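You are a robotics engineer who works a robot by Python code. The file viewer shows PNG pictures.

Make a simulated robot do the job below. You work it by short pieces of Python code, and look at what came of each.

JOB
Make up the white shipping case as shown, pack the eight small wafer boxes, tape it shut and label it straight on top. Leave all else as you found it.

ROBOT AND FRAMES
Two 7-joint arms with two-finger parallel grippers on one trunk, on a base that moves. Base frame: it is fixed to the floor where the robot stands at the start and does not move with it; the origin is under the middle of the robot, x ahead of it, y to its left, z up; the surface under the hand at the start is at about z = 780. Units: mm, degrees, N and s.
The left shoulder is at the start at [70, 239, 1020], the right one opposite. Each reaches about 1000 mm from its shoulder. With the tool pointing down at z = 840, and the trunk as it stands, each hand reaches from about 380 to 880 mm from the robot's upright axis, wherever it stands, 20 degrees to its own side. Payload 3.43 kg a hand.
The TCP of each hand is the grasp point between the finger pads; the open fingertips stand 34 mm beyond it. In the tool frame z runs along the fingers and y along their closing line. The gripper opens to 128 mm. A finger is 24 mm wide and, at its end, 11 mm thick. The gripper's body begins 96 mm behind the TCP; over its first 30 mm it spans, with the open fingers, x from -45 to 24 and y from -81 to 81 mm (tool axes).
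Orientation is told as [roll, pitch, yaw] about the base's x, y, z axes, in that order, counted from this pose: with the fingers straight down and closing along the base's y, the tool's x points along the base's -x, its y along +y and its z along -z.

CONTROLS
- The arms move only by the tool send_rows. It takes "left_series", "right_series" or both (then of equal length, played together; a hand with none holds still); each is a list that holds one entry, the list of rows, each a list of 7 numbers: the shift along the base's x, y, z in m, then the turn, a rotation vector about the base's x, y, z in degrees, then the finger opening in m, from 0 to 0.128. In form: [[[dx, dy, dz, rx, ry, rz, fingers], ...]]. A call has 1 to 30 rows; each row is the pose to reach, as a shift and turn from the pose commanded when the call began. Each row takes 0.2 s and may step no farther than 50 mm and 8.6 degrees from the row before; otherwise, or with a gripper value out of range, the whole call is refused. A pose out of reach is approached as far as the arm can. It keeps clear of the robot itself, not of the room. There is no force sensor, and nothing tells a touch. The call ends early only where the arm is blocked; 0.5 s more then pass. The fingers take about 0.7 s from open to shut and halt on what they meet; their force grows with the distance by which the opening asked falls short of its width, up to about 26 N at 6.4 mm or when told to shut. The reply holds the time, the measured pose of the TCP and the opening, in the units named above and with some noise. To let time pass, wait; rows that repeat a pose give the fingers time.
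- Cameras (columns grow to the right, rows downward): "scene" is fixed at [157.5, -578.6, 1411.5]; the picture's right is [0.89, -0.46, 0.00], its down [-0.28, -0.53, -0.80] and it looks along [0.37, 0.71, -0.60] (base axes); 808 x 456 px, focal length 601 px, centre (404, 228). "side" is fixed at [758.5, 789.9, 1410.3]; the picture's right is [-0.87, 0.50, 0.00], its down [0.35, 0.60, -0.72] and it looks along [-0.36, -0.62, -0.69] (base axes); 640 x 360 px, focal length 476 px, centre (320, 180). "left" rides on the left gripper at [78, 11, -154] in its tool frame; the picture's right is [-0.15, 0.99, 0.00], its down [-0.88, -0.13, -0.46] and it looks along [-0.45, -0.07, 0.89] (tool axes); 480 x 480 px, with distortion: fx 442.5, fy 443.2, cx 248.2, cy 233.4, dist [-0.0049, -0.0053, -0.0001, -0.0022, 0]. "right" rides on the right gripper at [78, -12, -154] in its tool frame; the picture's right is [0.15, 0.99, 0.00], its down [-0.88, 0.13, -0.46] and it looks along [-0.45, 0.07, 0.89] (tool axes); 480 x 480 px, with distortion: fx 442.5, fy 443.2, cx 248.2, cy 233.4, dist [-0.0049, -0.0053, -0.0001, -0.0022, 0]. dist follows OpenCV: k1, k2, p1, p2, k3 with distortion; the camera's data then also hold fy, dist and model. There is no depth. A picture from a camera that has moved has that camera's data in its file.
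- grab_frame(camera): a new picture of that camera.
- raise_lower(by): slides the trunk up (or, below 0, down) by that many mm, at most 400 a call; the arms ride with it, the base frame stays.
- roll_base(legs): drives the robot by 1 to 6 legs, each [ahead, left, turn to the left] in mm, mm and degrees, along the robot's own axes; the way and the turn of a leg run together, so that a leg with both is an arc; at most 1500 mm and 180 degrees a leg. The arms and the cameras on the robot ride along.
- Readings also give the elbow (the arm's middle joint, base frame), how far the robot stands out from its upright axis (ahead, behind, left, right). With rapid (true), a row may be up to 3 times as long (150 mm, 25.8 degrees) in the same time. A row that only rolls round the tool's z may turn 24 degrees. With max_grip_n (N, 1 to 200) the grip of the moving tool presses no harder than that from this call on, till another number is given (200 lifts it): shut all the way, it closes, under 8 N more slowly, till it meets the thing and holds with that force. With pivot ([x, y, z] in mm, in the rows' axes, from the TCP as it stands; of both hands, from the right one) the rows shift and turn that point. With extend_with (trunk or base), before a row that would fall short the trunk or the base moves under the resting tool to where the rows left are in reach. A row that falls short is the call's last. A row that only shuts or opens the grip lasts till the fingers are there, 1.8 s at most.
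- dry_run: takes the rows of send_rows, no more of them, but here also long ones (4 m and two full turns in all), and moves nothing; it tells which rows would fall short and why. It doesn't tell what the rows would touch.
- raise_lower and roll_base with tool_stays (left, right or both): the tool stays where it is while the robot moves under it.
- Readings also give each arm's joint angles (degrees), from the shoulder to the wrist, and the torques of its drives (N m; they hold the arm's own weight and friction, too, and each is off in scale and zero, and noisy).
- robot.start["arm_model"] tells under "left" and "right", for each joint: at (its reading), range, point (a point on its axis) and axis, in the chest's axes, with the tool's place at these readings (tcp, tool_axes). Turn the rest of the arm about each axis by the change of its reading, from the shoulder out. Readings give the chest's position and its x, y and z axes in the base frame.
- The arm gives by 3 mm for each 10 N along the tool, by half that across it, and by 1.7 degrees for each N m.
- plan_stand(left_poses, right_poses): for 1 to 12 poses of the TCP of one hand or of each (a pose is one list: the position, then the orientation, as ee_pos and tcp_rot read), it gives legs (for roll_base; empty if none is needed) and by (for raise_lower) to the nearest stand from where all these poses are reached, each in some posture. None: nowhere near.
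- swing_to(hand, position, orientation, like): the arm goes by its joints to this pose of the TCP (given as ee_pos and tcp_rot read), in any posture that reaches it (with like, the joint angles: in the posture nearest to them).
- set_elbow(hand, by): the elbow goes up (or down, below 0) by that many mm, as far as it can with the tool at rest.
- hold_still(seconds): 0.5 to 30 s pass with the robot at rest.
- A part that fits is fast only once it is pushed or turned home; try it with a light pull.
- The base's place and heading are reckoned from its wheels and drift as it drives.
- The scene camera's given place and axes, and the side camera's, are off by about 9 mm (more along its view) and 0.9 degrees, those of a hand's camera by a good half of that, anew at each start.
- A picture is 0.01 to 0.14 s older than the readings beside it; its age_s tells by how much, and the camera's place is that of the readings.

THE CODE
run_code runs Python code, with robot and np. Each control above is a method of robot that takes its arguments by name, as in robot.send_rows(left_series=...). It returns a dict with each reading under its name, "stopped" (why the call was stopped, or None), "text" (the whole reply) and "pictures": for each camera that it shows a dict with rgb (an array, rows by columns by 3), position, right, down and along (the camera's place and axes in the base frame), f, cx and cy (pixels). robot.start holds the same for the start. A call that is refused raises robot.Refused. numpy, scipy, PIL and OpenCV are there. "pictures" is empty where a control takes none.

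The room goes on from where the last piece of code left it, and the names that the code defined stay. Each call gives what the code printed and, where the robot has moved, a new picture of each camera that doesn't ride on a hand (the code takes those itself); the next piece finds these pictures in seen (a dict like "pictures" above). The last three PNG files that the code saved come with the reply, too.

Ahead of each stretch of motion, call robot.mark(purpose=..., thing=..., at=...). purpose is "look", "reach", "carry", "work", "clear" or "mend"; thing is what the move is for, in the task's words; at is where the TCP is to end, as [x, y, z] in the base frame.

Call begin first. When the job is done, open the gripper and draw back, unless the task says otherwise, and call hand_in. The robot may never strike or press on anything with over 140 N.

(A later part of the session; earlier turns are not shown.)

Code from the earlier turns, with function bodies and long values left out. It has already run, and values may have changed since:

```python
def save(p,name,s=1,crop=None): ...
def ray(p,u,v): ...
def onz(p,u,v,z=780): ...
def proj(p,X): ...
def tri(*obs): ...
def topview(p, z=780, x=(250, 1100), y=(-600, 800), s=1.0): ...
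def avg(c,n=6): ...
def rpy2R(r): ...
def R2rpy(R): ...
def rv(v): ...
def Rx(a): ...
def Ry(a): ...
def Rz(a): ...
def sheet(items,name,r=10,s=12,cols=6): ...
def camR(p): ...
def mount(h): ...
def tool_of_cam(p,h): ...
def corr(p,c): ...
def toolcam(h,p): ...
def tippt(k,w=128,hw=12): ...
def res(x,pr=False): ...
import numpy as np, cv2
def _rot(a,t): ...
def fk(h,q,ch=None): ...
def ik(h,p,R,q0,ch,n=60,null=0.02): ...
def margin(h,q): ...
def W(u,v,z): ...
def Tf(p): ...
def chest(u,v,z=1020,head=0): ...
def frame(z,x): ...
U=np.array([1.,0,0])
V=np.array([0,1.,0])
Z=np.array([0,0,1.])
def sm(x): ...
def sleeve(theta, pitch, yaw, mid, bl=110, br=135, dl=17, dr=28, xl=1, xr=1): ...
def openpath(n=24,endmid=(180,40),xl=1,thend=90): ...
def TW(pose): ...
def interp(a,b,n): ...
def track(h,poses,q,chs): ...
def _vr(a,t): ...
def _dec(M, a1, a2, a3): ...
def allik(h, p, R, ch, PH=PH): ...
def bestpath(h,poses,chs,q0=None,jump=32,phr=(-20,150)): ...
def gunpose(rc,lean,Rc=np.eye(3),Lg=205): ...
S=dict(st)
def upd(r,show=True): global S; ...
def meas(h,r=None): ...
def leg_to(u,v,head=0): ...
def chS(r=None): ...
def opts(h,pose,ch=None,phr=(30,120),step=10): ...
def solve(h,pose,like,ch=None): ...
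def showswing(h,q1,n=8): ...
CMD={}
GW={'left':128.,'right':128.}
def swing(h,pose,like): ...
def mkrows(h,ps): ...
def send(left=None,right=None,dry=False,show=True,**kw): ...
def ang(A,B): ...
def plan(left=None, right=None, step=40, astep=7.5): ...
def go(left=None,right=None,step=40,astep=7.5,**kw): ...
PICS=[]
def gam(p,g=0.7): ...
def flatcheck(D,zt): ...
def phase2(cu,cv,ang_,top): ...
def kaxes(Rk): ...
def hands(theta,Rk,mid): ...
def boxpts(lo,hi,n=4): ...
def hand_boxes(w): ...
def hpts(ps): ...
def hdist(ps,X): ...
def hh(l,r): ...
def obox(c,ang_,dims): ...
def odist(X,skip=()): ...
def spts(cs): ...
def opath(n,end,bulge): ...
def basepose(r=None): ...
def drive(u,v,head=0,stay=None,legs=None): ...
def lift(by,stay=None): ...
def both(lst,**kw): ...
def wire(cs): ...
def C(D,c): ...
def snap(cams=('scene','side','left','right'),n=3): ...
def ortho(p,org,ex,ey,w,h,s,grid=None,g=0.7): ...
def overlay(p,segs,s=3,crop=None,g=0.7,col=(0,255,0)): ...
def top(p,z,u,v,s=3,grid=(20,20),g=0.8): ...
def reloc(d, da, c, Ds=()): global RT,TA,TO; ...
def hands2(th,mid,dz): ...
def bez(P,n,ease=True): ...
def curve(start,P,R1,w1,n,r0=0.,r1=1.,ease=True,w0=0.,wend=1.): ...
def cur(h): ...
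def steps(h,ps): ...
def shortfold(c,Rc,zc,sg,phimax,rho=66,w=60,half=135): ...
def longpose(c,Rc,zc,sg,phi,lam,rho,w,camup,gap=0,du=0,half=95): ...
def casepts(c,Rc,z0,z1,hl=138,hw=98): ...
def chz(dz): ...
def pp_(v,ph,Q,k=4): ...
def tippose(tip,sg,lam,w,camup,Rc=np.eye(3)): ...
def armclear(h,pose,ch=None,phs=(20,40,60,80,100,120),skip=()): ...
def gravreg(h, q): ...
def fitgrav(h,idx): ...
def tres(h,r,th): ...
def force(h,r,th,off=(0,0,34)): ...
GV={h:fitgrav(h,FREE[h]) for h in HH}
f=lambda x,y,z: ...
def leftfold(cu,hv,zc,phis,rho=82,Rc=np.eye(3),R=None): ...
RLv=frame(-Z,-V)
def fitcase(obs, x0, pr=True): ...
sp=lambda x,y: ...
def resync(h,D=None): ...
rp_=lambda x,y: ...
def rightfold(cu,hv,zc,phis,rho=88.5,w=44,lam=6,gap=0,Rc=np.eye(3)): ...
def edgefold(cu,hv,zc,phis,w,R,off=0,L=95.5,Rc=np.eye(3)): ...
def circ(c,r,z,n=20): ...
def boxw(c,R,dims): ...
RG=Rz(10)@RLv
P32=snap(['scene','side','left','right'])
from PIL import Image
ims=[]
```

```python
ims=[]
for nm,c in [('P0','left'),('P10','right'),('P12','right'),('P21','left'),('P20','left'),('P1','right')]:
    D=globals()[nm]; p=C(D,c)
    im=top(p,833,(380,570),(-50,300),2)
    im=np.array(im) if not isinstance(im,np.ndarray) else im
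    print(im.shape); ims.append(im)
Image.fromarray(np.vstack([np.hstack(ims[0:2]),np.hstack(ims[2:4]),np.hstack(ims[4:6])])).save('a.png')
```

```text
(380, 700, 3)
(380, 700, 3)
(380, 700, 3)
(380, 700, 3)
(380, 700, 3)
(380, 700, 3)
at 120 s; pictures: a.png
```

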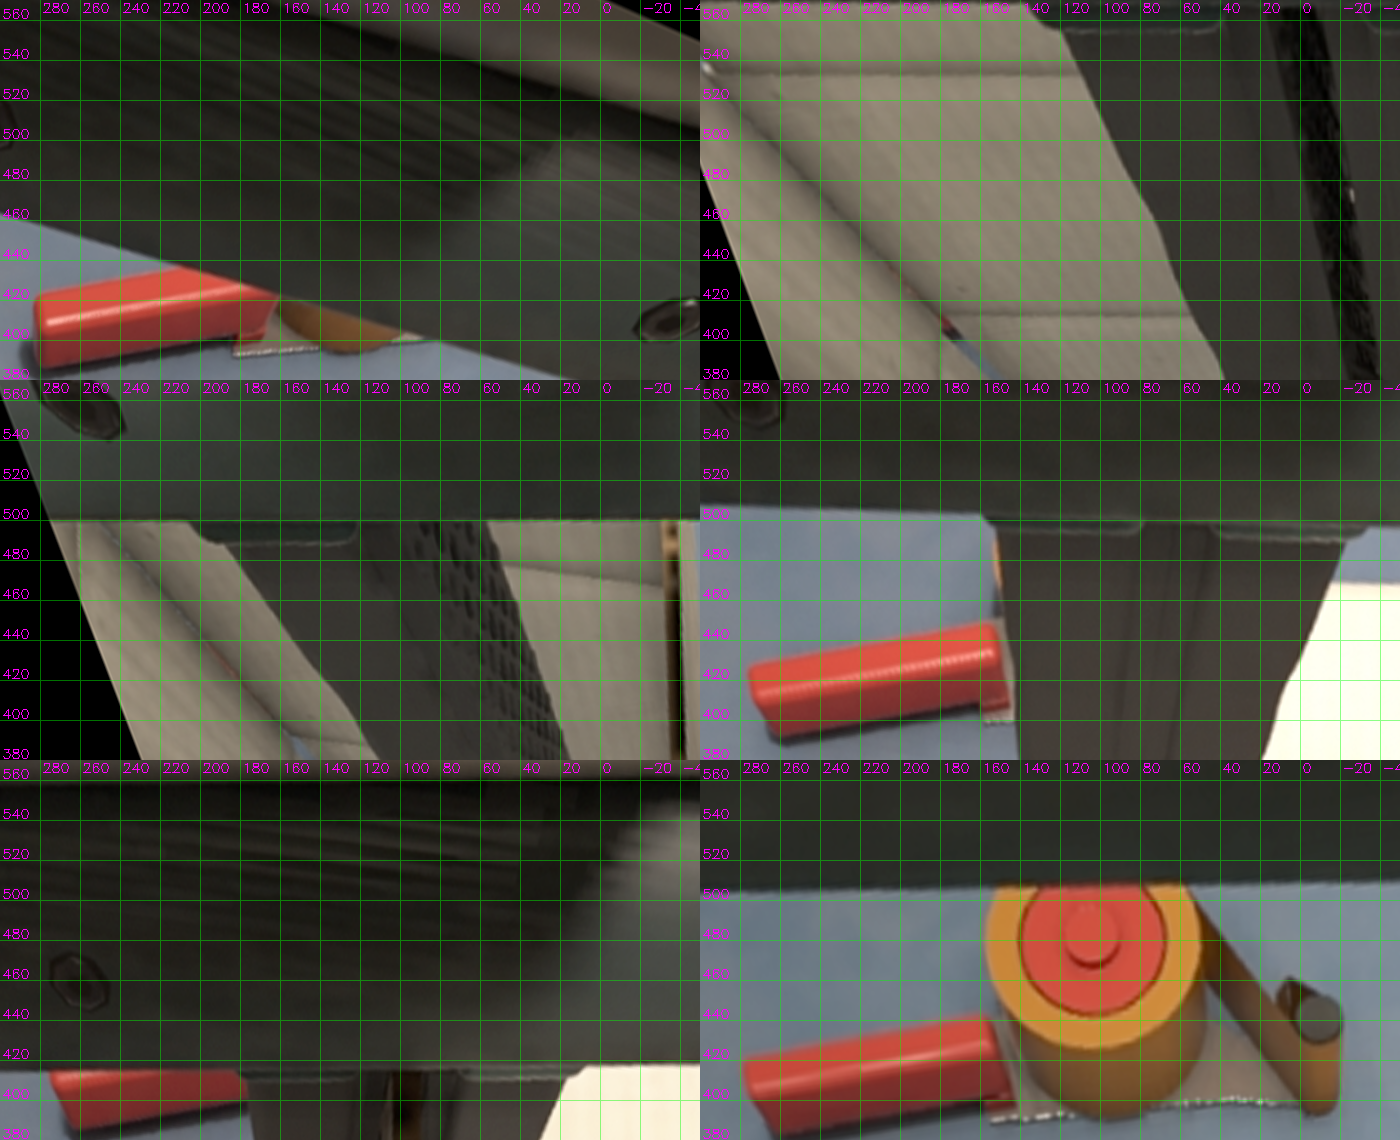

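```python
G0=np.column_stack([-U,Z,V])
ROL0=np.array([443.,-11,809]); GRIP0=np.array([441.8,174,821])
def gp(rc,lean,Rc=np.eye(3)):
    Rg=Rc@Ry(lean)@G0
    return (np.array(rc,float)+Rg@(GRIP0-ROL0), Rg@RG)
sv=42.5
path=[gp((45,sv,945),-20),gp((51,sv,975),-20),gp((51,sv,1000),-20),gp((63,sv,1012),-15)]
for u_,l_ in zip(np.linspace(90,338,9),np.linspace(-8,28,9)): path.append(gp((u_,sv,1012),l_))
path+= [gp((350,sv,1000),28),gp((350,sv,970),28),gp((350,sv,945),28),gp((350,sv,945),15),gp((352,sv,945),5)]
print(chS())
for dz in (242,290,330,380):
    try:
        r=bestpath('left',[TW(p) for p in path],chest(-321,-154,1020+dz))
        print('dz',dz); pp_(*r,k=2) if r is not None and r[0] is not None else print(r)
    except Exception as e: print(dz,'ERR',repr(e))
```

```text
(array([  37.1,    8.8, 1261.7]), array([[ 1. , -0.3,  0. ],
       [ 0.3,  1. ,  0. ],
       [-0. , -0. ,  1. ]]))
dz 242
   margin 4 [0, 0, 0, 0, 0, 0, 0, 0, 0]
     [  8   7  40 138 -53 109 145]
     [ 14  13  38 140 -51 102 154]
     [ 23  15  30 131 -59 101 163]
     [ 30  15  23 116 -66 103 163]
     [ 38  14  17 100 -72 104 162]
     [ 47  14  13  80 -78 105 159]
     [ 59  15   8  52 -83 105 151]
     [ 59  14   8  44 -85 106 143]
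     [ 51  14  11  59 -83 106 138]
     [ 47  14  12  68 -81 106 133]
dz 290
   margin 6 [10, 10, 10, 10, 10, 10, 10, 10, 10]
     [ -2  10  35 134 -57 107 130]
     [  4  15  35 138 -54 100 140]
     [ 13  18  26 129 -59  97 150]
     [ 22  19  18 115 -65  97 153]
     [ 32  20  11  98 -69  98 153]
     [ 42  19   6  78 -72  99 151]
     [ 56  18   0  49 -76 102 144]
     [ 58  17  -1  38 -78 103 135]
     [ 49  18   2  55 -77 102 130]
     [ 44  18   4  65 -75 101 126]
dz 330
   margin 9 [20, 15, 15, 15, 15, 15, 15, 15, 15]
     [ -9  14  30 130 -60 102 118]
     [ -2  15  32 135 -56 101 130]
     [  8  19  24 126 -60  96 142]
     [ 18  21  15 112 -64  95 145]
     [ 28  22   8  96 -67  95 147]
     [ 40  21   2  75 -70  97 146]
     [ 55  19  -5  45 -73 100 139]
     [ 58  18  -6  31 -75 102 128]
     [ 48  19  -2  50 -74 100 124]
     [ 42  20   0  61 -73  99 120]
dz 380
   margin -99 14
at 120 s; pictures: none, as the robot has not moved
```

```python
for h in ('left','right'):
    am=robot.start['arm_model'][h]
    print(h, am.keys() if isinstance(am,dict) else type(am))
    js=am['joints'] if isinstance(am,dict) and 'joints' in am else am
    try: print([j['range'] for j in js])
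    except Exception as e: print(js)
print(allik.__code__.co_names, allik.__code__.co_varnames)
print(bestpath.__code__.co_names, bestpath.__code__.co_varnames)
r=allik('left',*TW(path[0]),chest(-321,-154,1350))
print(type(r), [np.shape(x) for x in r] if isinstance(r,tuple) else np.shape(r))
```

```text
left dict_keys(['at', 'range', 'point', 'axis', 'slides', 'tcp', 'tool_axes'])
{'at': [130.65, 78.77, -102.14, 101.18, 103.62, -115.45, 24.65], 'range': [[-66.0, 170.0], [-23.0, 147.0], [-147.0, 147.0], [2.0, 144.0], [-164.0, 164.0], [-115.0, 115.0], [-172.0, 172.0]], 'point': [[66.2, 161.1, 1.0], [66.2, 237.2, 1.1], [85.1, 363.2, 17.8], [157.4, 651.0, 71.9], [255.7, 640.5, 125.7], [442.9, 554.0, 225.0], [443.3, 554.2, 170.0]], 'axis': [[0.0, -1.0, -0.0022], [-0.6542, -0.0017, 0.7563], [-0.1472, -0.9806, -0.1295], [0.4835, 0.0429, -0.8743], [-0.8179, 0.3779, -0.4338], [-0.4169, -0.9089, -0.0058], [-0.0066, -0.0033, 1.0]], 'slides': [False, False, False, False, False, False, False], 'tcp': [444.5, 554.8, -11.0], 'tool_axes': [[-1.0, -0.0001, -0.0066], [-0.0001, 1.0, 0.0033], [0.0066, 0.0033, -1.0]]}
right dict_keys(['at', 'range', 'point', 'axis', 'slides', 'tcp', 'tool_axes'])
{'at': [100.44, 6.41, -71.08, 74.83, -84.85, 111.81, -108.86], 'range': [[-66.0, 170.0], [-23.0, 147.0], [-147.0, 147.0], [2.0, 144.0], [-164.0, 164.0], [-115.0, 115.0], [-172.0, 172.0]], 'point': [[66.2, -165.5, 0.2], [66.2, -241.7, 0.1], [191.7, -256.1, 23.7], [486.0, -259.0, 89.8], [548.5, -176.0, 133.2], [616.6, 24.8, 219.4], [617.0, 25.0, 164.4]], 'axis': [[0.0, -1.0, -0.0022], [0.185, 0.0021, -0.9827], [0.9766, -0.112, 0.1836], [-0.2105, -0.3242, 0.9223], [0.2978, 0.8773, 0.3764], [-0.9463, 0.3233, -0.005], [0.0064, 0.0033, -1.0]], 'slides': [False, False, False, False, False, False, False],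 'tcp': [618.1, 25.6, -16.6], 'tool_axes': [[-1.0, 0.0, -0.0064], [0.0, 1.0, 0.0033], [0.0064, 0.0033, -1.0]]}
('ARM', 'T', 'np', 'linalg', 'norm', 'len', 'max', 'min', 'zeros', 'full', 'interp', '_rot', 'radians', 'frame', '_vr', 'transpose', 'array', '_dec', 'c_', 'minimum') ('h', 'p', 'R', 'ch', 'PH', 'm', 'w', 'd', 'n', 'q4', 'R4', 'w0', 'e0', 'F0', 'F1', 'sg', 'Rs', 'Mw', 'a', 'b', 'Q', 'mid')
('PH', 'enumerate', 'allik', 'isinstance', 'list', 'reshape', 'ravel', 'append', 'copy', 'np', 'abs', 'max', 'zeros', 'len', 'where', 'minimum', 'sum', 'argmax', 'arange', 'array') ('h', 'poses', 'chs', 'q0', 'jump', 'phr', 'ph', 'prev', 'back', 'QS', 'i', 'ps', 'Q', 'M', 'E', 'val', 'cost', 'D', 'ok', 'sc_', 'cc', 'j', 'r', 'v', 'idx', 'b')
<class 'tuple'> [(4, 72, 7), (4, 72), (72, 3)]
at 120 s; pictures: none, as the robot has not moved
```

```python
resync('left'); print(CMD['left'][0], ang(CMD['left'][1],RG) if True else 0)
robot.mark(purpose='reach',thing='tape gun',at=W(*GRIP0).tolist())
go(left=[((441.3,175.5,860),RG,46,1),(GRIP0+[0,0,12],RG,42,1),(GRIP0,RG,40,1)])
print(meas('left')[0])
P33=snap(['left','side'])
save(P33['left'],'a.png',2)
```

```text
resync left [-0.8  4.8  1.2] 0.26
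[436.2 182.8 891.2] 0.26299961267544986
t 122.2 stopped: None | base [32.7, 6.1, 17.1] chest z 1261.6
  left T [441.3 172.4 820.1] z [-0.0, 0.0, -1.0] x [0.17, -0.99, -0.0] w 39.8 q [  79   28 -104   50   94  -69  122]
  right T [ 199.9   22.9 1015.9] z [0.01, 1.0, -0.1] x [0.0, 0.1, 1.0] w 43.7 q [ 47  21 -67 104 100 -26 132]
[441.3 172.4 820.1]
at 122 s; pictures: scene, side, a.png
```

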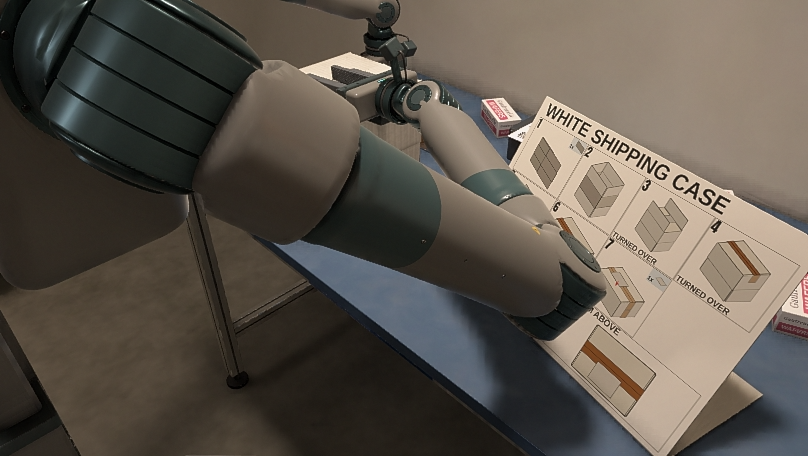

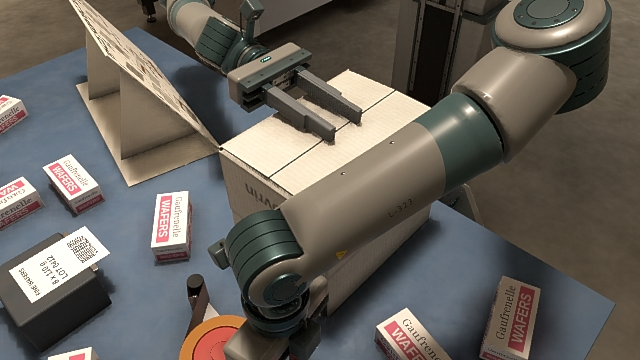

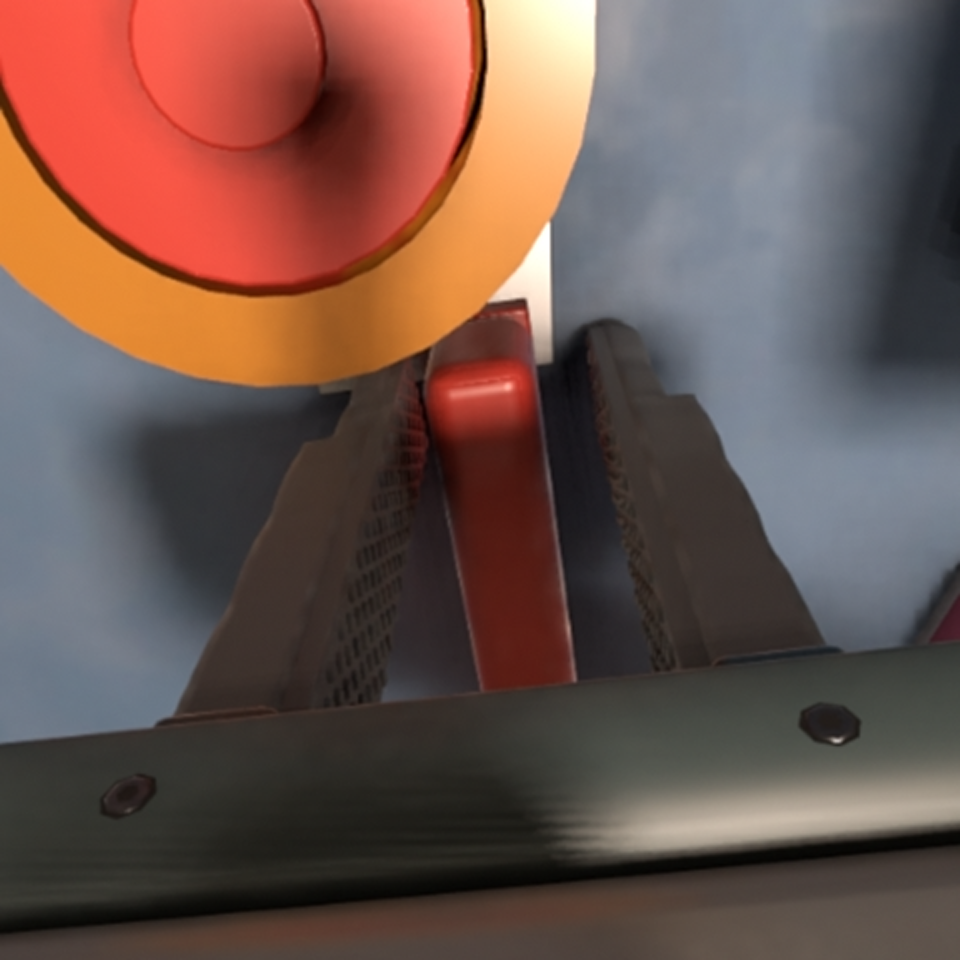

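```python
p=C(P33,'left'); pl,Rl=meas('left')
for (x,y) in [(428,400),(535,390),(482,690),(577,682)]:
    X=onz(p,x/2,y/2,823); print(X, Rl.T@(X-pl))
print('finger tips'); 
for (x,y) in [(588,325)]:
    X=onz(p,x/2,y/2,pl[2]-34); print(X, Rl.T@(X-pl))
for (x,y) in [(552,363),(321,392)]:
    X=onz(p,x/2,y/2,783.5); print('plate',X, Rl.T@(X-pl))
```

```text
[455.2 158.9 823. ] [ 15.6 -11.3  -2.9]
[435.3 156.2 823. ] [14.9  8.7 -2.9]
[443.2 228.7 823. ] [-55.1 -11.5  -2.8]
[422.2 225.6 823. ] [-55.7   9.8  -2.8]
finger tips
[422.3 155.3 786.1] [13.7 21.7 34. ]
plate [429.6 165.5 783.5] [ 4.8 12.8 36.6]
plate [483.3 174.7 783.5] [  4.9 -41.7  36.6]
at 122 s; pictures: none, as the robot has not moved
```

```python
g1=CMD['left'][0]+[1.0,0.2,0]
send(left=[(g1,RG,0)],max_grip_n=200)
SG0=S; GRIPm=meas('left'); P34=snap(['left','side'],n=1)
robot.mark(purpose='carry',thing='tape gun',at=W(*(g1+[0,0,70])).tolist())
send(left=[(g1+[0,0,6],RG,0),(g1+[0,0,20],RG,0),(g1+[0,0,45],RG,0),(g1+[0,0,70],RG,0)])
P35=snap(['left','side'])
Image.fromarray(np.hstack([P34['left']['rgb'],P35['left']['rgb']])).resize((1600,800)).save('a.png')
print(SG0['left_joint torques'],S['left_joint torques'], force('left',S,GV['left']))
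```

```text
t 123.0 stopped: None | base [32.7, 6.1, 17.1] chest z 1261.6
  left T [443.1 172.6 821.2] z [0.0, 0.0, -1.0] x [0.17, -0.99, 0.0] w 21.5 q [  79   28 -104   50   94  -69  122]
  right T [ 199.9   22.9 1015.9] z [0.0, 1.0, -0.1] x [0.0, 0.1, 1.0] w 43.7 q [ 47  21 -67 104 100 -26 132]
t 124.3 stopped: None | base [32.7, 6.1, 17.1] chest z 1263.6
  left T [445.9 172.2 890.1] z [-0.01, 0.01, -1.0] x [0.17, -0.99, -0.01] w 21.5 q [  84   30 -103   54   95  -75  124]
  right T [ 199.9   22.9 1015.9] z [0.0, 1.0, -0.1] x [0.0, 0.1, 1.0] w 43.7 q [ 46  21 -67 104 100 -26 132]
[32.29, 2.16, 6.43, -1.58, 0.17, 0.39, -0.02] [34.08, 1.3, 8.14, -2.28, 0.38, 0.43, -0.06] [ 0.5 -1.   8.3]
at 124 s; pictures: scene, side, a.png
```

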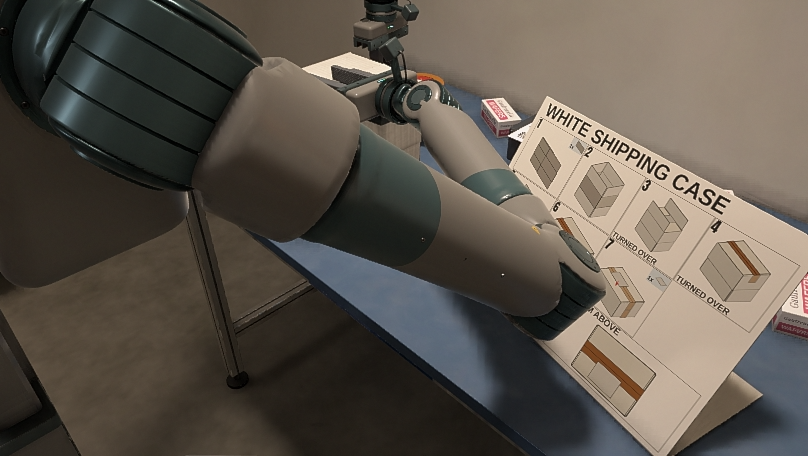

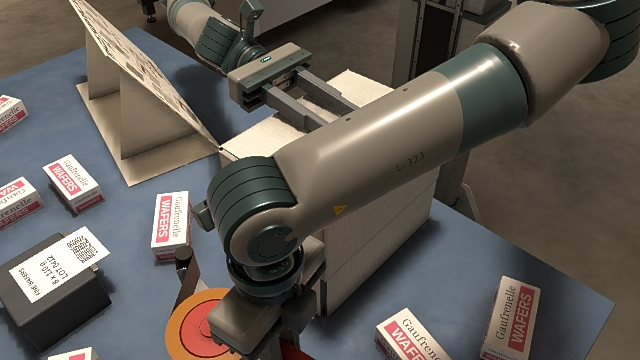

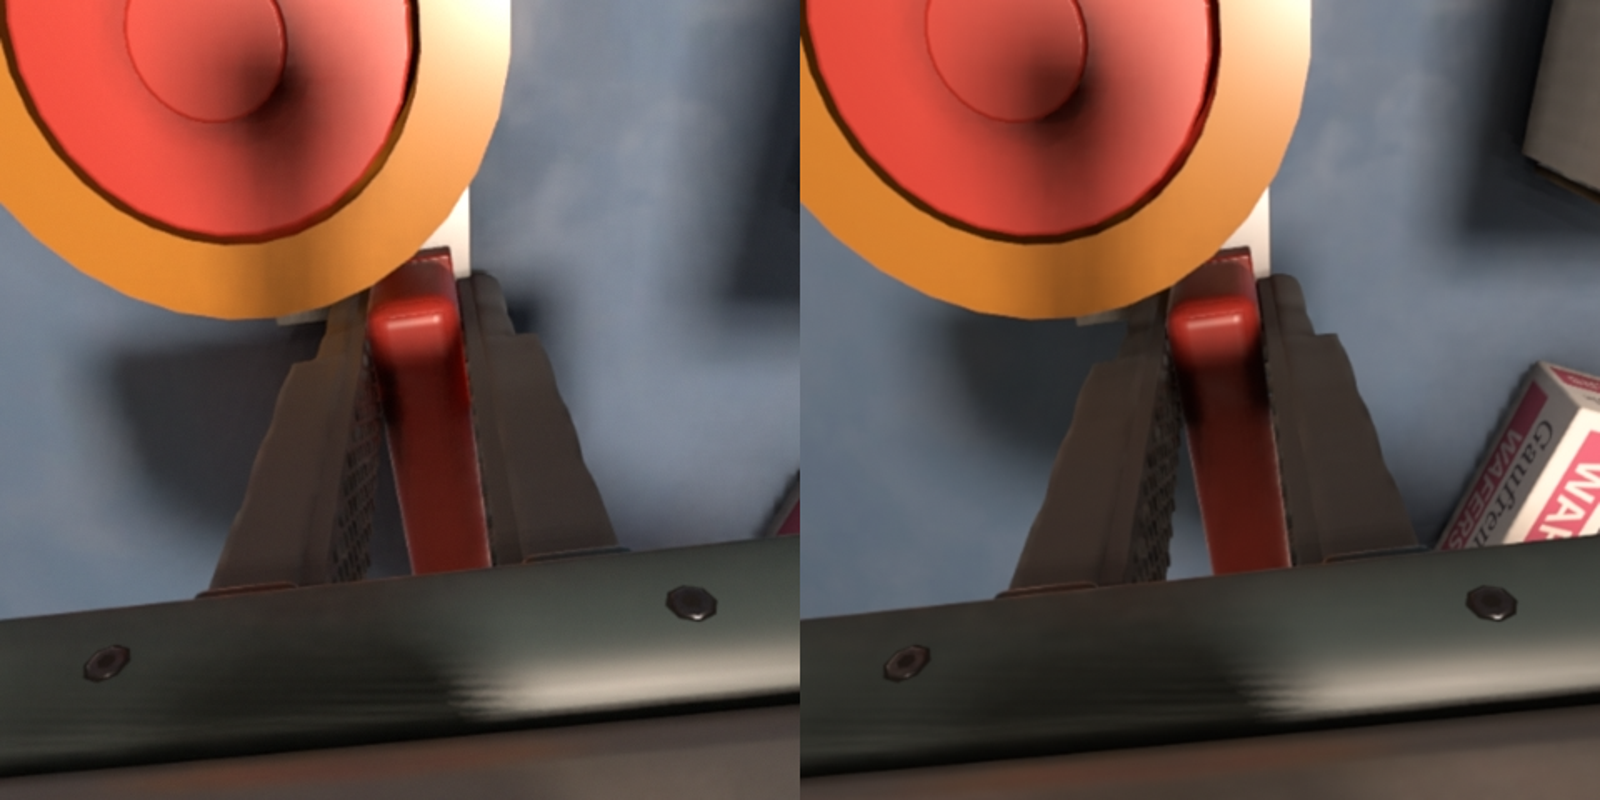

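```python
GUNHOME=(GRIPm[0].copy(),RG.copy())
# gun points in rest coordinates
def circ2(c,r,z,n=16): return np.array([[c[0]+r*np.cos(a),c[1]+r*np.sin(a),z] for a in np.linspace(0,2*np.pi,n,endpoint=False)])
GRIP0=GRIPm[0].copy()
GP=np.vstack([circ2(ROL0,12,z) for z in (782,809,835)]+[circ2((486,103),54,z) for z in (782,809,835)]+[np.array([[463,5,785],[463,5,833],[436,279,792],[415,279,792],[436,279,826],[415,279,826],[430,165,781],[483,175,781]])])
GPt=(GP-GRIP0)@RG   # tool coords
def gunpts(ps): return ps[0]+GPt@ps[1].T
print(RG.T@(ROL0-GRIP0))
def boxd(X,c,h):
    d=np.abs(X-c)-h; return np.linalg.norm(np.maximum(d,0),axis=1)+np.minimum(d.max(1),0)
CB=(np.array([200.7,42.5,890]),np.array([138,98,110]))
def bez(P,t):
    P=[np.array(x,float) for x in P]
    while len(P)>1: P=[a+(b-a)*t for a,b in zip(P[:-1],P[1:])]
    return P[0]
def ss(t,a=0,b=1):
    t=np.clip((t-a)/(b-a),0,1); return t*t*(3-2*t)
pe=gp((25,sv,950),-20)
def trans(t):
    al=np.clip((t-0.05)/0.85,0,1); be=np.clip((t-0.12)/0.75,0,1); la=np.clip((t-0.3)/0.6,0,1)
    Rg=Ry(-20*la)@Rx(-90*be)@Rz(-180*al)
    return (bez([(443,174,981),(440,200,1180),(260,300,1230),(0,140,1260),pe[0]],t),Rg@RG)
ts=np.linspace(0,1,29); TP=[trans(t) for t in ts]
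ph_=meas('right')
for t,ps,pv in zip(ts,TP,[TP[0]]+TP[:-1]):
    X=gunpts(ps); print(round(t,2),ps[0],'step',round(np.linalg.norm(ps[0]-pv[0])),round(ang(ps[1],pv[1]),1),'roller',ps[0]+ps[1]@RG.T@(ROL0-GRIP0),'case',round(boxd(X,*CB).min()),round(boxd(hpts((ps[0],ps[1],22)),*CB).min()),'rh',round(np.min(hdist((ph_[0],ph_[1],44),X))))
r=bestpath('left',[TW(p) for p in TP+path],chest(-321,-154,1350),q0=np.array(S['left_joint angles'])); pp_(*r,k=3)
```

```text
[180.8  32.   12.2]
0.0 [443. 174. 981.] step 0 0.0 roller [442.9  -9.6 968.8] case 92 78 rh 163
0.04 [ 441.2  178.2 1008.3] step 28 0.0 roller [441.2  -5.4 996.1] case 90 80 rh 162
0.07 [ 436.9  183.2 1033.5] step 26 4.5 roller [ 422.3    0.2 1021.3] case 72 83 rh 147
0.11 [ 430.   188.7 1056.6] step 25 7.6 roller [ 391.5    9.2 1044.4] case 45 81 rh 125
0.14 [ 420.8  194.3 1077.9] step 24 8.0 roller [ 359.    21.  1073.9] case 48 86 rh 107
0.18 [ 409.4  199.8 1097.3] step 23 8.7 roller [ 325.3   36.3 1105.2] case 71 94 rh 89
0.21 [ 395.9  204.9 1115. ] step 23 8.7 roller [ 291.1   54.7 1132.6] case 87 104 rh 93
0.25 [ 380.5  209.5 1131.1] step 23 8.7 roller [ 256.7   75.6 1155.8] case 106 117 rh 106
0.29 [ 363.3  213.3 1145.6] step 23 8.7 roller [ 222.8   98.  1174.4] case 123 129 rh 128
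0.32 [ 344.5  216.1 1158.7] step 23 9.0 roller [ 189.3  121.1 1186. ] case 136 142 rh 146
0.36 [ 324.3  217.8 1170.3] step 23 9.2 roller [ 157.   143.9 1190.9] case 146 152 rh 160
0.39 [ 302.8  218.3 1180.4] step 24 9.3 roller [ 126.8  165.6 1190.3] case 155 160 rh 173
0.43 [ 280.3  217.5 1189.2] step 24 9.3 roller [  99.2  185.2 1184.8] case 161 166 rh 182
0.46 [ 256.9  215.4 1196.7] step 25 9.4 roller [  74.7  201.9 1174.8] case 156 171 rh 187
0.5 [ 232.8  211.8 1202.7] step 25 9.5 roller [  53.6  215.  1160.9] case 148 174 rh 189
0.54 [ 208.3  206.8 1207.4] step 25 9.5 roller [  36.4  223.9 1144.2] case 139 176 rh 188
0.57 [ 183.6  200.4 1210.7] step 26 9.5 roller [  23.   228.1 1125.3] case 128 177 rh 185
0.61 [ 158.9  192.7 1212.7] step 26 9.6 roller [  13.6  227.4 1105.2] case 115 177 rh 182
0.64 [ 134.5  183.6 1213.1] step 26 9.6 roller [   8.   221.7 1085. ] case 100 177 rh 178
0.68 [ 110.6  173.4 1212.1] step 26 9.7 roller [   6.1  211.1 1065.4] case 82 177 rh 173
0.71 [  87.4  162.  1209.5] step 26 9.7 roller [   7.5  196.  1047.3] case 63 178 rh 169
0.75 [  65.2  149.7 1205.3] step 26 9.7 roller [  11.8  176.7 1031.3] case 45 177 rh 164
0.79 [  44.3  136.6 1199.4] step 25 9.7 roller [  18.7  154.  1018. ] case 33 176 rh 152
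0.82 [  25.   123.  1191.8] step 25 9.7 roller [  27.6  128.7 1007.8] case 23 162 rh 135
0.86 [   7.5  109.  1182.2] step 24 9.7 roller [  38.   101.7 1000.8] case 13 134 rh 118
0.89 [  -7.8   94.8 1170.6] step 24 8.9 roller [ 49.8  82.6 996.2] case 1 115 rh 105
0.93 [ -20.7   80.9 1156.9] step 23 1.8 roller [ 42.2  68.7 984.4] case 9 100 rh 110
0.96 [ -30.8   67.4 1140.9] step 23 0.0 roller [ 32.1  55.2 968.4] case 19 86 rh 120
1.0 [ -37.9   54.7 1122.5] step 23 0.0 roller [ 25.   42.5 950. ] case 26 74 rh 126
   margin 9 [75, 75, 70, 65, 55, 45, 35, 30, 25, 25, 15, 15, 15, 15, 15, 15]
     [ 72  29 -71  52  72 -88 121]
     [ 77  34 -71  60  75 -94 112]
     [ 76  42 -64  68  85 -97  89]
     [ 71  50 -53  78  96 -98  68]
     [ 55  56 -30  90 103 -99  48]
     [ 34  55  -4 102 110 -99  29]
     [ 18  47  17 113 117 -99   8]
     [  5  38  28 122 124 -96 -16]
     [ -3  26  32 128 129 -97 -45]
     [-11  18  31 132 125 -99 -61]
     [  -4   13   32  132  122 -103  -54]
     [  8  19  24 126 120 -96 -38]
     [ 23  22  12 104 114 -95 -34]
     [ 40  21   2  75 110 -97 -34]
     [  58   18   -6   37  106 -101  -47]
     [  48   19   -2   50  106 -100  -56]
     [ 42  20   0  61 107 -99 -60]
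at 124 s; pictures: none, as the robot has not moved
```

```python
from scipy.spatial.transform import Rotation as Rot
Rend=Ry(-20)@G0
rv=Rot.from_matrix(Rend).as_rotvec(); a_=np.linalg.norm(rv); ax=rv/a_
print(np.degrees(a_),ax)
if ax[2]>0: ax=-ax; a_=2*np.pi-a_
print(np.degrees(a_),ax)
pe=gp((28,sv,950),-20)
def trans(t):
    al=np.clip((t-0.08)/0.86,0,1)
    Rg=Rot.from_rotvec(ax*a_*al).as_matrix()
    return (bez([(443,174,981),(445,200,1240),(250,280,1250),(-70,130,1290),pe[0]],t),Rg@RG)
ts=np.linspace(0,1,29); TP=[trans(t) for t in ts]
for t,ps,pv in zip(ts,TP,[TP[0]]+TP[:-1]):
    X=gunpts(ps); print(round(t,2),ps[0],'step',round(np.linalg.norm(ps[0]-pv[0])),round(ang(ps[1],pv[1]),1),'roller',ps[0]+ps[1]@RG.T@(ROL0-GRIP0),'case',round(boxd(X,*CB).min()),round(boxd(hpts((ps[0],ps[1],22)),*CB).min()),'rh',round(np.min(hdist((ph_[0],ph_[1],44),X))))
r=bestpath('left',[TW(p) for p in TP+path],chest(-321,-154,1350),q0=np.array(S['left_joint angles'])); pp_(*r,k=3)
```

```text
165.89395573943364 [-0.1  0.7  0.7]
194.10604426056636 [ 0.1 -0.7 -0.7]
Traceback (most recent call last):
  File "code76", line 8, in <module>
    pe=gp((28,sv,950),-20)
  File "code70", line 5, in gp
    Rg=Rc@Ry(lean)@G0
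          ~~^^^^^^
  File "code5", line 11, in Ry
    def Ry(a): return rv([0,a,0])
                      ~~^^^^^^^^^
TypeError: 'numpy.ndarray' object is not callable
at 124 s; pictures: none, as the robot has not moved
```

```python
def rv(v): return Rot.from_rotvec(np.radians(np.array(v,float))).as_matrix()
import types,dis
def gl(co):
    s={i.argval for i in dis.get_instructions(co) if i.opname in('LOAD_GLOBAL',)}
    for c in co.co_consts:
        if isinstance(c,types.CodeType): s|=gl(c)
    return s
used={}
for n,f in list(globals().items()):
    if isinstance(f,types.FunctionType) and f.__code__.co_filename.startswith('code'):
        for g in gl(f.__code__): used.setdefault(g,[]).append(n)
import builtins
print({g:(type(globals().get(g)).__name__,v[:3]) for g,v in used.items() if not hasattr(builtins,g) and not isinstance(globals().get(g),types.FunctionType)})
print(Rz(10)@RLv-RG)
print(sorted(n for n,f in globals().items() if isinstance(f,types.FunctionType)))
```

```text
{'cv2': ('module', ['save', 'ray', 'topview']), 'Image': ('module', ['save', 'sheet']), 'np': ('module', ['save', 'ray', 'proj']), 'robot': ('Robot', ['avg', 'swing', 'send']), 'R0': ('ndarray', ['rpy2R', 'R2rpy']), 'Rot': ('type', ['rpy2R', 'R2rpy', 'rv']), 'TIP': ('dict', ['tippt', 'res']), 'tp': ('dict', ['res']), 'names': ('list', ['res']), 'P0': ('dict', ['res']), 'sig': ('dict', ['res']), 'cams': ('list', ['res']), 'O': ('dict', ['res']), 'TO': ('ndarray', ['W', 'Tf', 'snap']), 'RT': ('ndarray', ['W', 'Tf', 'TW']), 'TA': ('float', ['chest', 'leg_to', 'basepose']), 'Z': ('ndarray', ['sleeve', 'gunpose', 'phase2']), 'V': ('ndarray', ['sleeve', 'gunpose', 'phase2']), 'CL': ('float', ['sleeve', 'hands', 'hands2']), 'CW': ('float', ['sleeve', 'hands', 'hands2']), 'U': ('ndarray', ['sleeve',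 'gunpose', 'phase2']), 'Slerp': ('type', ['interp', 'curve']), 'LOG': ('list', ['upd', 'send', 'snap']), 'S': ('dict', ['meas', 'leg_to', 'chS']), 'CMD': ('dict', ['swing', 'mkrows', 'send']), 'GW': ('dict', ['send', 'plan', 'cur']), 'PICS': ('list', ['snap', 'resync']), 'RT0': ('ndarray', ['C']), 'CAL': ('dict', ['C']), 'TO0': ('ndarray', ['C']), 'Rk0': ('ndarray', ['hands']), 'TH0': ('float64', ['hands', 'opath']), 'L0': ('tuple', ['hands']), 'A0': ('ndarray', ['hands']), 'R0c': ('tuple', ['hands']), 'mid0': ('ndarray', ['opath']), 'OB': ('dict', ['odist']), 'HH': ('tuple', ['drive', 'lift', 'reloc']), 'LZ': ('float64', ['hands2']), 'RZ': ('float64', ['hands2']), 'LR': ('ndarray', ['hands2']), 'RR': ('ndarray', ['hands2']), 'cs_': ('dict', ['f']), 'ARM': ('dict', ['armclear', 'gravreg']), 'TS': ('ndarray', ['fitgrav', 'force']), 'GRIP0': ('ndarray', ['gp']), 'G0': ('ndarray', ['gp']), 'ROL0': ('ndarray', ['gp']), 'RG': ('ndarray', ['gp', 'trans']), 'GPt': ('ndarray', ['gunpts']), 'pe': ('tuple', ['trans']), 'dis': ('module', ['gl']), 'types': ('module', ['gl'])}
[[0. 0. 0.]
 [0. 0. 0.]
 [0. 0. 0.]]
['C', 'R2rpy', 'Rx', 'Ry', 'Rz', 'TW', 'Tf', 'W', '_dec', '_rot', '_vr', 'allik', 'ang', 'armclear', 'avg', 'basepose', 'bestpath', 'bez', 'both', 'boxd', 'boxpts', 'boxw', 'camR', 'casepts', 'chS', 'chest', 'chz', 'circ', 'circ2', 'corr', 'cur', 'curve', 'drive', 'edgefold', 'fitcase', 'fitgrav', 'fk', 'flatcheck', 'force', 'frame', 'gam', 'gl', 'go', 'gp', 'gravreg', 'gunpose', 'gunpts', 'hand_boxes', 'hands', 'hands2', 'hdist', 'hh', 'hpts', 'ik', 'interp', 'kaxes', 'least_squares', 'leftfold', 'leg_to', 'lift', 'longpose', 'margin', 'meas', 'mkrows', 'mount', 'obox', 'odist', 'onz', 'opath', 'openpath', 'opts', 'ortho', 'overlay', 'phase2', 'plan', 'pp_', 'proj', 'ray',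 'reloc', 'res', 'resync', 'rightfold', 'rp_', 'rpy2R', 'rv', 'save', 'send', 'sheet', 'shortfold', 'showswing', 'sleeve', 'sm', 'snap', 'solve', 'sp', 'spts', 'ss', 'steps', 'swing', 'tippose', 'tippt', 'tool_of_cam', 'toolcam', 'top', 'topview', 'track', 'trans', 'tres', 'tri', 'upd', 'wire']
at 124 s; pictures: none, as the robot has not moved
```

```python
print({k:used.get(k) for k in ['ss','bez','trans','gl','gp','boxd','circ2','gunpts','rv']})
Rend=Ry(-20)@G0
rv_=Rot.from_matrix(Rend).as_rotvec(); a_=np.linalg.norm(rv_); ax_=rv_/a_
if ax_[2]>0: ax_=-ax_; a_=2*np.pi-a_
pe=gp((28,sv,950),-20)
def trans(t):
    al=np.clip((t-0.08)/0.86,0,1)
    Rg=Rot.from_rotvec(ax_*a_*al).as_matrix()
    return (bez([(443,174,981),(445,200,1240),(250,280,1250),(-70,130,1290),pe[0]],t),Rg@RG)
ts=np.linspace(0,1,29); TP=[trans(t) for t in ts]
for t,ps,pv in zip(ts,TP,[TP[0]]+TP[:-1]):
    X=gunpts(ps); print(round(t,2),ps[0],'step',round(np.linalg.norm(ps[0]-pv[0])),round(ang(ps[1],pv[1]),1),'roller',ps[0]+ps[1]@RG.T@(ROL0-GRIP0),'case',round(boxd(X,*CB).min()),round(boxd(hpts((ps[0],ps[1],22)),*CB).min()),'rh',round(np.min(hdist((ph_[0],ph_[1],44),X))))
r=bestpath('left',[TW(p) for p in TP+path],chest(-321,-154,1350),q0=np.array(S['left_joint angles'])); pp_(*r,k=3)
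```

```text
{'ss': None, 'bez': ['curve', 'trans'], 'trans': None, 'gl': ['gl'], 'gp': None, 'boxd': None, 'circ2': None, 'gunpts': None, 'rv': ['Rx', 'Ry', 'Rz', 'corr', 'fitcase']}
0.0 [443. 174. 981.] step 0 0.0 roller [442.9  -9.6 968.8] case 92 78 rh 163
0.04 [ 441.8  178.1 1016.1] step 35 0.0 roller [ 441.7   -5.5 1003.9] case 91 82 rh 162
0.07 [ 437.7  182.7 1047.8] step 32 0.0 roller [ 437.6   -0.9 1035.6] case 87 85 rh 160
0.11 [ 430.7  187.5 1076.2] step 30 6.1 roller [ 417.9    4.6 1061. ] case 77 91 rh 145
0.14 [ 421.   192.4 1101.5] step 28 8.1 roller [ 392.    11.8 1081.2] case 70 101 rh 130
0.18 [ 408.8  197.  1124.2] step 26 8.1 roller [ 364.4   20.5 1097.1] case 71 113 rh 119
0.21 [ 394.1  201.2 1144.3] step 25 8.1 roller [ 335.7   30.3 1109.1] case 80 125 rh 107
0.25 [ 377.2  204.8 1162. ] step 25 8.1 roller [ 306.2   41.  1117.5] case 88 138 rh 92
0.29 [ 358.2  207.6 1177.6] step 25 8.1 roller [ 276.3   52.2 1122.8] case 94 150 rh 83
0.32 [ 337.4  209.5 1191.2] step 25 8.1 roller [ 246.5   63.7 1125.2] case 97 163 rh 75
0.36 [ 314.9  210.3 1202.9] step 25 8.1 roller [ 217.2   75.1 1125.1] case 97 174 rh 74
0.39 [ 290.9  210.  1212.8] step 26 8.1 roller [ 188.8   86.1 1122.9] case 96 184 rh 75
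0.43 [ 265.8  208.5 1221. ] step 26 8.1 roller [ 161.5   96.5 1118.8] case 93 192 rh 75
0.46 [ 239.7  205.8 1227.6] step 27 8.1 roller [ 135.7  106.  1113.3] case 89 198 rh 77
0.5 [ 213.   201.8 1232.7] step 27 8.1 roller [ 111.6  114.2 1106.6] case 84 203 rh 84
0.54 [ 186.   196.5 1236.3] step 28 8.1 roller [  89.5  121.1 1098.9] case 78 207 rh 95
0.57 [ 158.9  190.  1238.3] step 28 8.1 roller [  69.6  126.2 1090.6] case 71 209 rh 107
0.61 [ 132.1  182.3 1238.9] step 28 8.1 roller [  52.1  129.5 1081.8] case 64 210 rh 118
0.64 [ 105.9  173.5 1237.9] step 28 8.1 roller [  37.2  130.9 1072.6] case 56 210 rh 127
0.68 [  80.7  163.6 1235.3] step 27 8.1 roller [  24.9  130.1 1063.2] case 52 210 rh 134
0.71 [  56.8  152.8 1231. ] step 27 8.1 roller [  15.4  127.2 1053.6] case 49 206 rh 140
0.75 [  34.8  141.3 1225. ] step 26 8.1 roller [   8.8  122.1 1043.9] case 48 198 rh 143
0.79 [  14.8  129.1 1217.2] step 25 8.1 roller [   5.2  114.8 1034. ] case 46 187 rh 145
0.82 [  -2.5  116.4 1207.3] step 24 8.1 roller [   4.8  105.5 1023.8] case 43 173 rh 144
0.86 [ -16.9  103.6 1195.4] step 23 8.1 roller [   7.5   94.2 1013.2] case 39 155 rh 142
0.89 [ -27.8   90.7 1181.1] step 22 8.1 roller [  13.5   81.3 1002. ] case 34 134 rh 137
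0.93 [ -34.7   78.1 1164.3] step 22 8.1 roller [ 23.   66.8 990. ] case 27 110 rh 127
0.96 [ -37.3   66.  1144.9] step 23 2.6 roller [ 25.6  53.8 972.4] case 25 90 rh 125
1.0 [ -34.9   54.7 1122.5] step 25 0.0 roller [ 28.   42.5 950. ] case 23 72 rh 124
   margin 3 [75, 65, 60, 45, 30, 15, 10, 10, 10, 10, 10, 10, 10, 10, 10, 10]
     [ 72  29 -71  52  72 -88 121]
     [ 72  34 -59  67  65 -98 121]
     [ 64  45 -47  94  59 -97 113]
     [ 45  46 -19 115  53 -98  94]
     [ 27  41   9 130  57 -95  70]
     [ 16  31  32 139  72 -94  43]
     [  7  23  46 141  94 -91  18]
     [  0  18  52 140 114 -93  -7]
     [  -2   12   48  138  125 -102  -30]
     [  -4    8   39  134  125 -111  -51]
     [  -2   10   34  132  122 -107  -52]
     [   9   16   26  126  119 -100  -36]
     [ 24  18  15 104 112 -99 -32]
     [  40   18    6   75  107 -100  -33]
     [  58   17   -1   37  101 -103  -46]
     [  48   17    2   50  102 -103  -56]
     [  42   17    4   61  103 -102  -60]
at 124 s; pictures: none, as the robot has not moved
```

```python
print([ (i.opname,i.argval) for i in dis.get_instructions(curve) if i.opname in('LOAD_GLOBAL','LOAD_FAST','CALL','LOAD_DEREF')][:70])
try:
    c_=curve((np.zeros(3),np.eye(3),0),[(0,0,10),(10,0,10)],np.eye(3),0,4); print([x[0] for x in c_])
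except Exception as e: print('ERR',repr(e))
def resample(f,step=42,astep=8.0,n=400,ramp=(2,3)):
    ts=np.linspace(0,1,n+1); ps=[f(t) for t in ts]
    c=np.r_[0,np.cumsum([max(np.linalg.norm(a[0]-b[0])/step,ang(a[1],b[1])/astep) for a,b in zip(ps[:-1],ps[1:])])]
    a,b=ramp; N=int(np.ceil(c[-1]+a/2+b/2))
    w=np.ones(N)
    for i in range(min(a,N)): w[i]=min(w[i],(i+1)/(a+1))
    for i in range(min(b,N)): w[N-1-i]=min(w[N-1-i],(i+1)/(b+1))
    s=np.cumsum(w)/w.sum()*c[-1]
    return [f(t) for t in np.interp(s,c,ts)]
def trans(t):
    al=np.clip((t-0.06)/0.84,0,1); be=np.clip((t-0.12)/0.76,0,1); la=np.clip((t-0.3)/0.6,0,1)
    Rg=Ry(-20*la)@Rx(-90*be)@Rz(-180*al)
    return (bez([(443,174,981),(445,195,1190),(250,280,1230),(-75,140,1290),pe[0]],t),Rg@RG)
TP=resample(trans,ramp=(1,2)); print(len(TP))
for ps,pv in zip(TP,[trans(0)]+TP[:-1]):
    X=gunpts(ps); print(ps[0],'step',round(np.linalg.norm(ps[0]-pv[0])),round(ang(ps[1],pv[1]),1),'roller',ps[0]+ps[1]@RG.T@(ROL0-GRIP0),'case',round(boxd(X,*CB).min()),'rh',round(np.min(hdist((ph_[0],ph_[1],44),X))))
r=bestpath('left',[TW(p) for p in TP+path],chest(-321,-154,1350),q0=np.array(S['left_joint angles'])); pp_(*r,k=3)
```

```text
[('LOAD_FAST', 'start'), ('LOAD_GLOBAL', 'Slerp'), ('LOAD_GLOBAL', 'Rot'), ('CALL', 1), ('CALL', 2), ('LOAD_GLOBAL', 'bez'), ('LOAD_FAST', 'p0'), ('LOAD_GLOBAL', 'list'), ('LOAD_FAST', 'P'), ('CALL', 1), ('CALL', 3), ('LOAD_GLOBAL', 'zip'), ('LOAD_FAST', 'ps'), ('LOAD_GLOBAL', 'np'), ('LOAD_FAST', 'n'), ('CALL', 3), ('CALL', 2), ('LOAD_GLOBAL', 'float'), ('LOAD_GLOBAL', 'np'), ('LOAD_FAST', 's'), ('LOAD_FAST', 'r0'), ('CALL', 3), ('LOAD_GLOBAL', 'sm'), ('LOAD_FAST', 's'), ('LOAD_FAST', 'r0'), ('CALL', 1), ('CALL', 1), ('CALL', 1), ('CALL', 0), ('LOAD_FAST', 'wa'), ('LOAD_GLOBAL', 'np'), ('LOAD_FAST',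 's'), ('LOAD_FAST', 'w0'), ('CALL', 3)]
ERR TypeError('bez() takes 2 positional arguments but 3 were given')
32
[ 442.5  176.3 1001.5] step 21 0.0 roller [442.4  -7.3 989.3] case 92 rh 163
[ 437.4  181.7 1036.8] step 36 2.8 roller [ 428.5   -1.7 1024.6] case 78 rh 151
[ 430.1  186.4 1061.3] step 26 7.8 roller [ 396.2    5.9 1049.1] case 51 rh 127
[ 421.   190.7 1081.8] step 23 7.6 roller [ 364.9   15.5 1077.8] case 53 rh 108
[ 410.1  194.8 1099.8] step 22 7.8 roller [ 333.5   27.6 1106.6] case 75 rh 95
[ 397.2  198.6 1116.5] step 21 7.8 roller [ 301.2   42.4 1132.5] case 88 rh 94
[ 382.4  202.1 1131.8] step 22 7.8 roller [ 268.4   59.5 1155. ] case 104 rh 105
[ 366.   205.  1145.8] step 22 7.8 roller [ 235.6   78.3 1173.9] case 120 rh 122
[ 348.   207.3 1158.6] step 22 7.8 roller [ 203.1   98.  1188.6] case 132 rh 141
[ 329.5  208.9 1169.6] step 22 7.8 roller [ 172.3  117.2 1196.4] case 142 rh 154
[ 310.   209.7 1179.6] step 22 7.8 roller [ 142.7  136.  1200.1] case 151 rh 165
[ 289.7  209.7 1188.6] step 22 7.8 roller [ 114.7  154.  1200. ] case 159 rh 176
[ 268.6  208.9 1196.5] step 23 7.8 roller [  88.6  170.6 1196.3] case 166 rh 183
[ 246.9  207.3 1203.6] step 23 7.8 roller [  64.8  185.4 1189.5] case 165 rh 188
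[ 224.9  204.9 1209.6] step 23 7.8 roller [  43.4  198.  1179.9] case 160 rh 191
[ 202.5  201.6 1214.7] step 23 7.8 roller [  24.7  208.  1168.1] case 156 rh 193
[ 180.2  197.4 1218.9] step 23 7.8 roller [   8.7  215.1 1154.3] case 150 rh 194
[ 157.9  192.5 1222.1] step 23 7.8 roller [  -4.3  219.2 1139.3] case 144 rh 195
[ 135.9  186.7 1224.3] step 23 7.8 roller [ -14.4  220.1 1123.4] case 137 rh 196
[ 114.3  180.2 1225.5] step 23 7.8 roller [ -21.6  217.7 1107.2] case 128 rh 196
[  93.4  172.9 1225.6] step 22 7.8 roller [ -25.9  212.2 1091.2] case 118 rh 197
[  73.3  165.  1224.7] step 22 7.8 roller [ -27.5  203.6 1075.7] case 107 rh 197
[  54.2  156.4 1222.6] step 21 7.8 roller [ -26.5  192.2 1061.1] case 94 rh 196
[  36.3  147.2 1219.3] step 20 7.8 roller [ -23.   178.1 1047.9] case 83 rh 195
[  19.8  137.6 1214.7] step 20 7.8 roller [ -17.3  161.6 1036.1] case 72 rh 188
[   4.9  127.6 1208.8] step 19 7.8 roller [  -9.4  143.3 1026. ] case 62 rh 174
[  -8.2  117.2 1201.5] step 18 7.8 roller [   0.5  123.4 1017.8] case 51 rh 159
[ -19.2  106.6 1192.6] step 18 7.8 roller [  12.   102.5 1011.3] case 39 rh 144
[ -28.    95.6 1181.8] step 18 7.7 roller [  25.7   83.4 1006.2] case 26 rh 129
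[ -37.1   75.8 1157.6] step 33 3.0 roller [ 25.8  63.6 985. ] case 25 rh 125
[ -37.1   61.1 1134.4] step 27 0.0 roller [ 25.8  48.9 961.9] case 25 rh 128
[ -34.9   54.7 1122.5] step 14 0.0 roller [ 28.   42.5 950. ] case 23 rh 124
   margin 9 [75, 75, 70, 65, 55, 50, 40, 30, 25, 20, 20, 15, 15, 15, 15, 15, 15]
     [ 73  30 -71  54  73 -89 122]
     [ 78  36 -71  63  79 -95 107]
     [ 77  44 -63  71  88 -97  87]
     [ 71  52 -52  82  98 -98  70]
     [ 55  56 -30  94 103 -99  54]
     [ 37  59 -10 105 111 -96  37]
     [ 21  53  13 114 116 -98  21]
     [  11   43   28  123  122 -100    5]
     [  3  34  35 129 127 -99 -16]
     [  -3   22   38  132  130 -101  -39]
     [ -10   14   33  133  124 -103  -59]
     [  -4   13   32  132  122 -103  -54]
     [  8  19  24 126 120 -96 -38]
     [ 23  22  12 104 114 -95 -34]
     [ 40  21   2  75 110 -97 -34]
     [  58   18   -6   37  106 -101  -47]
     [  48   19   -2   50  106 -100  -56]
     [ 42  20   0  61 107 -99 -60]
at 124 s; pictures: none, as the robot has not moved
```

```python
def bzt(P,t):
    P=[np.array(x,float) for x in P]
    while len(P)>1: P=[a+(b-a)*t for a,b in zip(P[:-1],P[1:])]
    return P[0]
def bez(P,n,ease=True):
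    ts=np.linspace(0,1,301); X=np.array([bzt(P,t) for t in ts]); c=np.r_[0,np.cumsum(np.linalg.norm(np.diff(X,axis=0),axis=1))]+ts*1e-6
    s=np.arange(1,n+1)/n
    if ease: s=0.4*s+0.6*s*s*(3-2*s)
    return [bzt(P,t) for t in np.interp(s*c[-1],c,ts)]
print([x[0] for x in curve((np.zeros(3),np.eye(3),0),[(0,0,10),(10,0,10)],np.eye(3),0,4)])
robot.mark(purpose='carry',thing='tape gun',at=W(*pe[0]).tolist())
cr0=(CMD['right'][0].copy(),CMD['right'][1].copy())
lift(87,stay='right')
print(CMD['left'][0],CMD['right'][0],cr0[0],force('right',S,GV['right']))
```

```text
[array([0.3, 0. , 3.1]), array([2.5, 0. , 7.5]), array([6.9, 0. , 9.7]), array([10.,  0., 10.])]
left meas-cmd [ 2.1 -0.4 -0.6] 0.2
right meas-cmd [0.5 1.1 1.8] 0.3
t 126.2 stopped: None | base [32.7, 6.1, 17.1] chest z 1348.6
  left T [444.9 173.8 977.4] z [-0.0, 0.0, -1.0] x [0.17, -0.98, -0.0] w 21.5 q [  85   30 -104   55   96  -74  124]
  right T [ 201.2   22.7 1015. ] z [0.0, 1.0, -0.1] x [0.0, 0.1, 1.0] w 43.7 q [ 37  18 -63  94 108 -31 113]
[442.8 174.2 978. ] [ 200.7   21.6 1013.2] [ 200.7   21.6 1013.2] [-0.8 -2.6 -5.5]
at 126 s; pictures: scene, side
```

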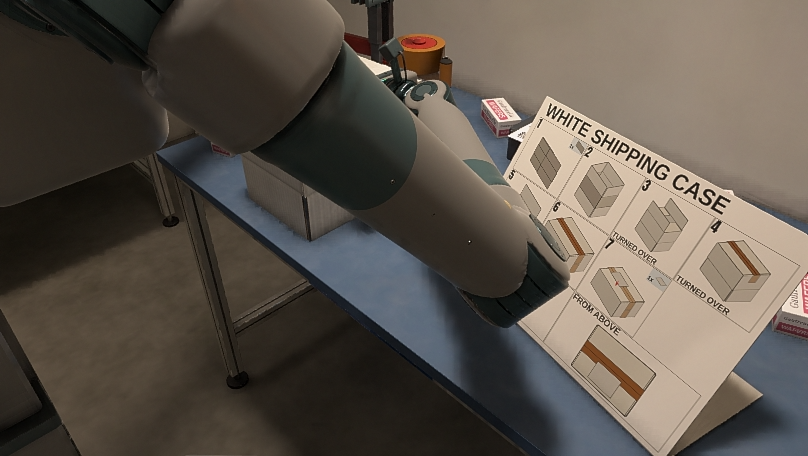

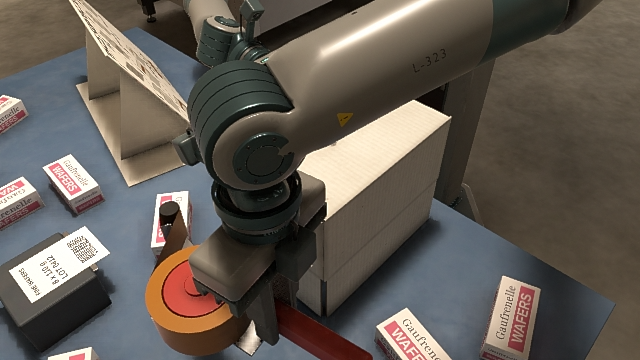

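```python
def trans(t):
    al=np.clip((t-0.06)/0.84,0,1); be=np.clip((t-0.12)/0.76,0,1); la=np.clip((t-0.3)/0.6,0,1)
    Rg=Ry(-20*la)@Rx(-90*be)@Rz(-180*al)
    return (bzt([CMD0,(445,195,1190),(250,280,1230),(-75,140,1290),pe[0]],t),Rg@RG)
CMD0=CMD['left'][0].copy()
TP=resample(trans,step=46,astep=8.4,ramp=(1,1)); print(len(TP),max(ang(a[1],b[1]) for a,b in zip(TP[:-1],TP[1:])))
L=[(p,R,0) for p,R in TP]
Rr=[(cr0[0]+[0,0,-4*min(1,(i+1)/8)],cr0[1],44) for i in range(len(L))]
d=send(left=L,right=Rr,dry=True)
```

```text
30 8.226191786228078
left hand would fall short: row 26 (row 26: joint 4 at its end (1 is at the shoulder); short by 19.0 mm and 321.0 degrees; another posture of the arm reaches the last pose; with extend_with the robot looks for a place from which the rows are in reach)
at 126 s; pictures: scene, side
```

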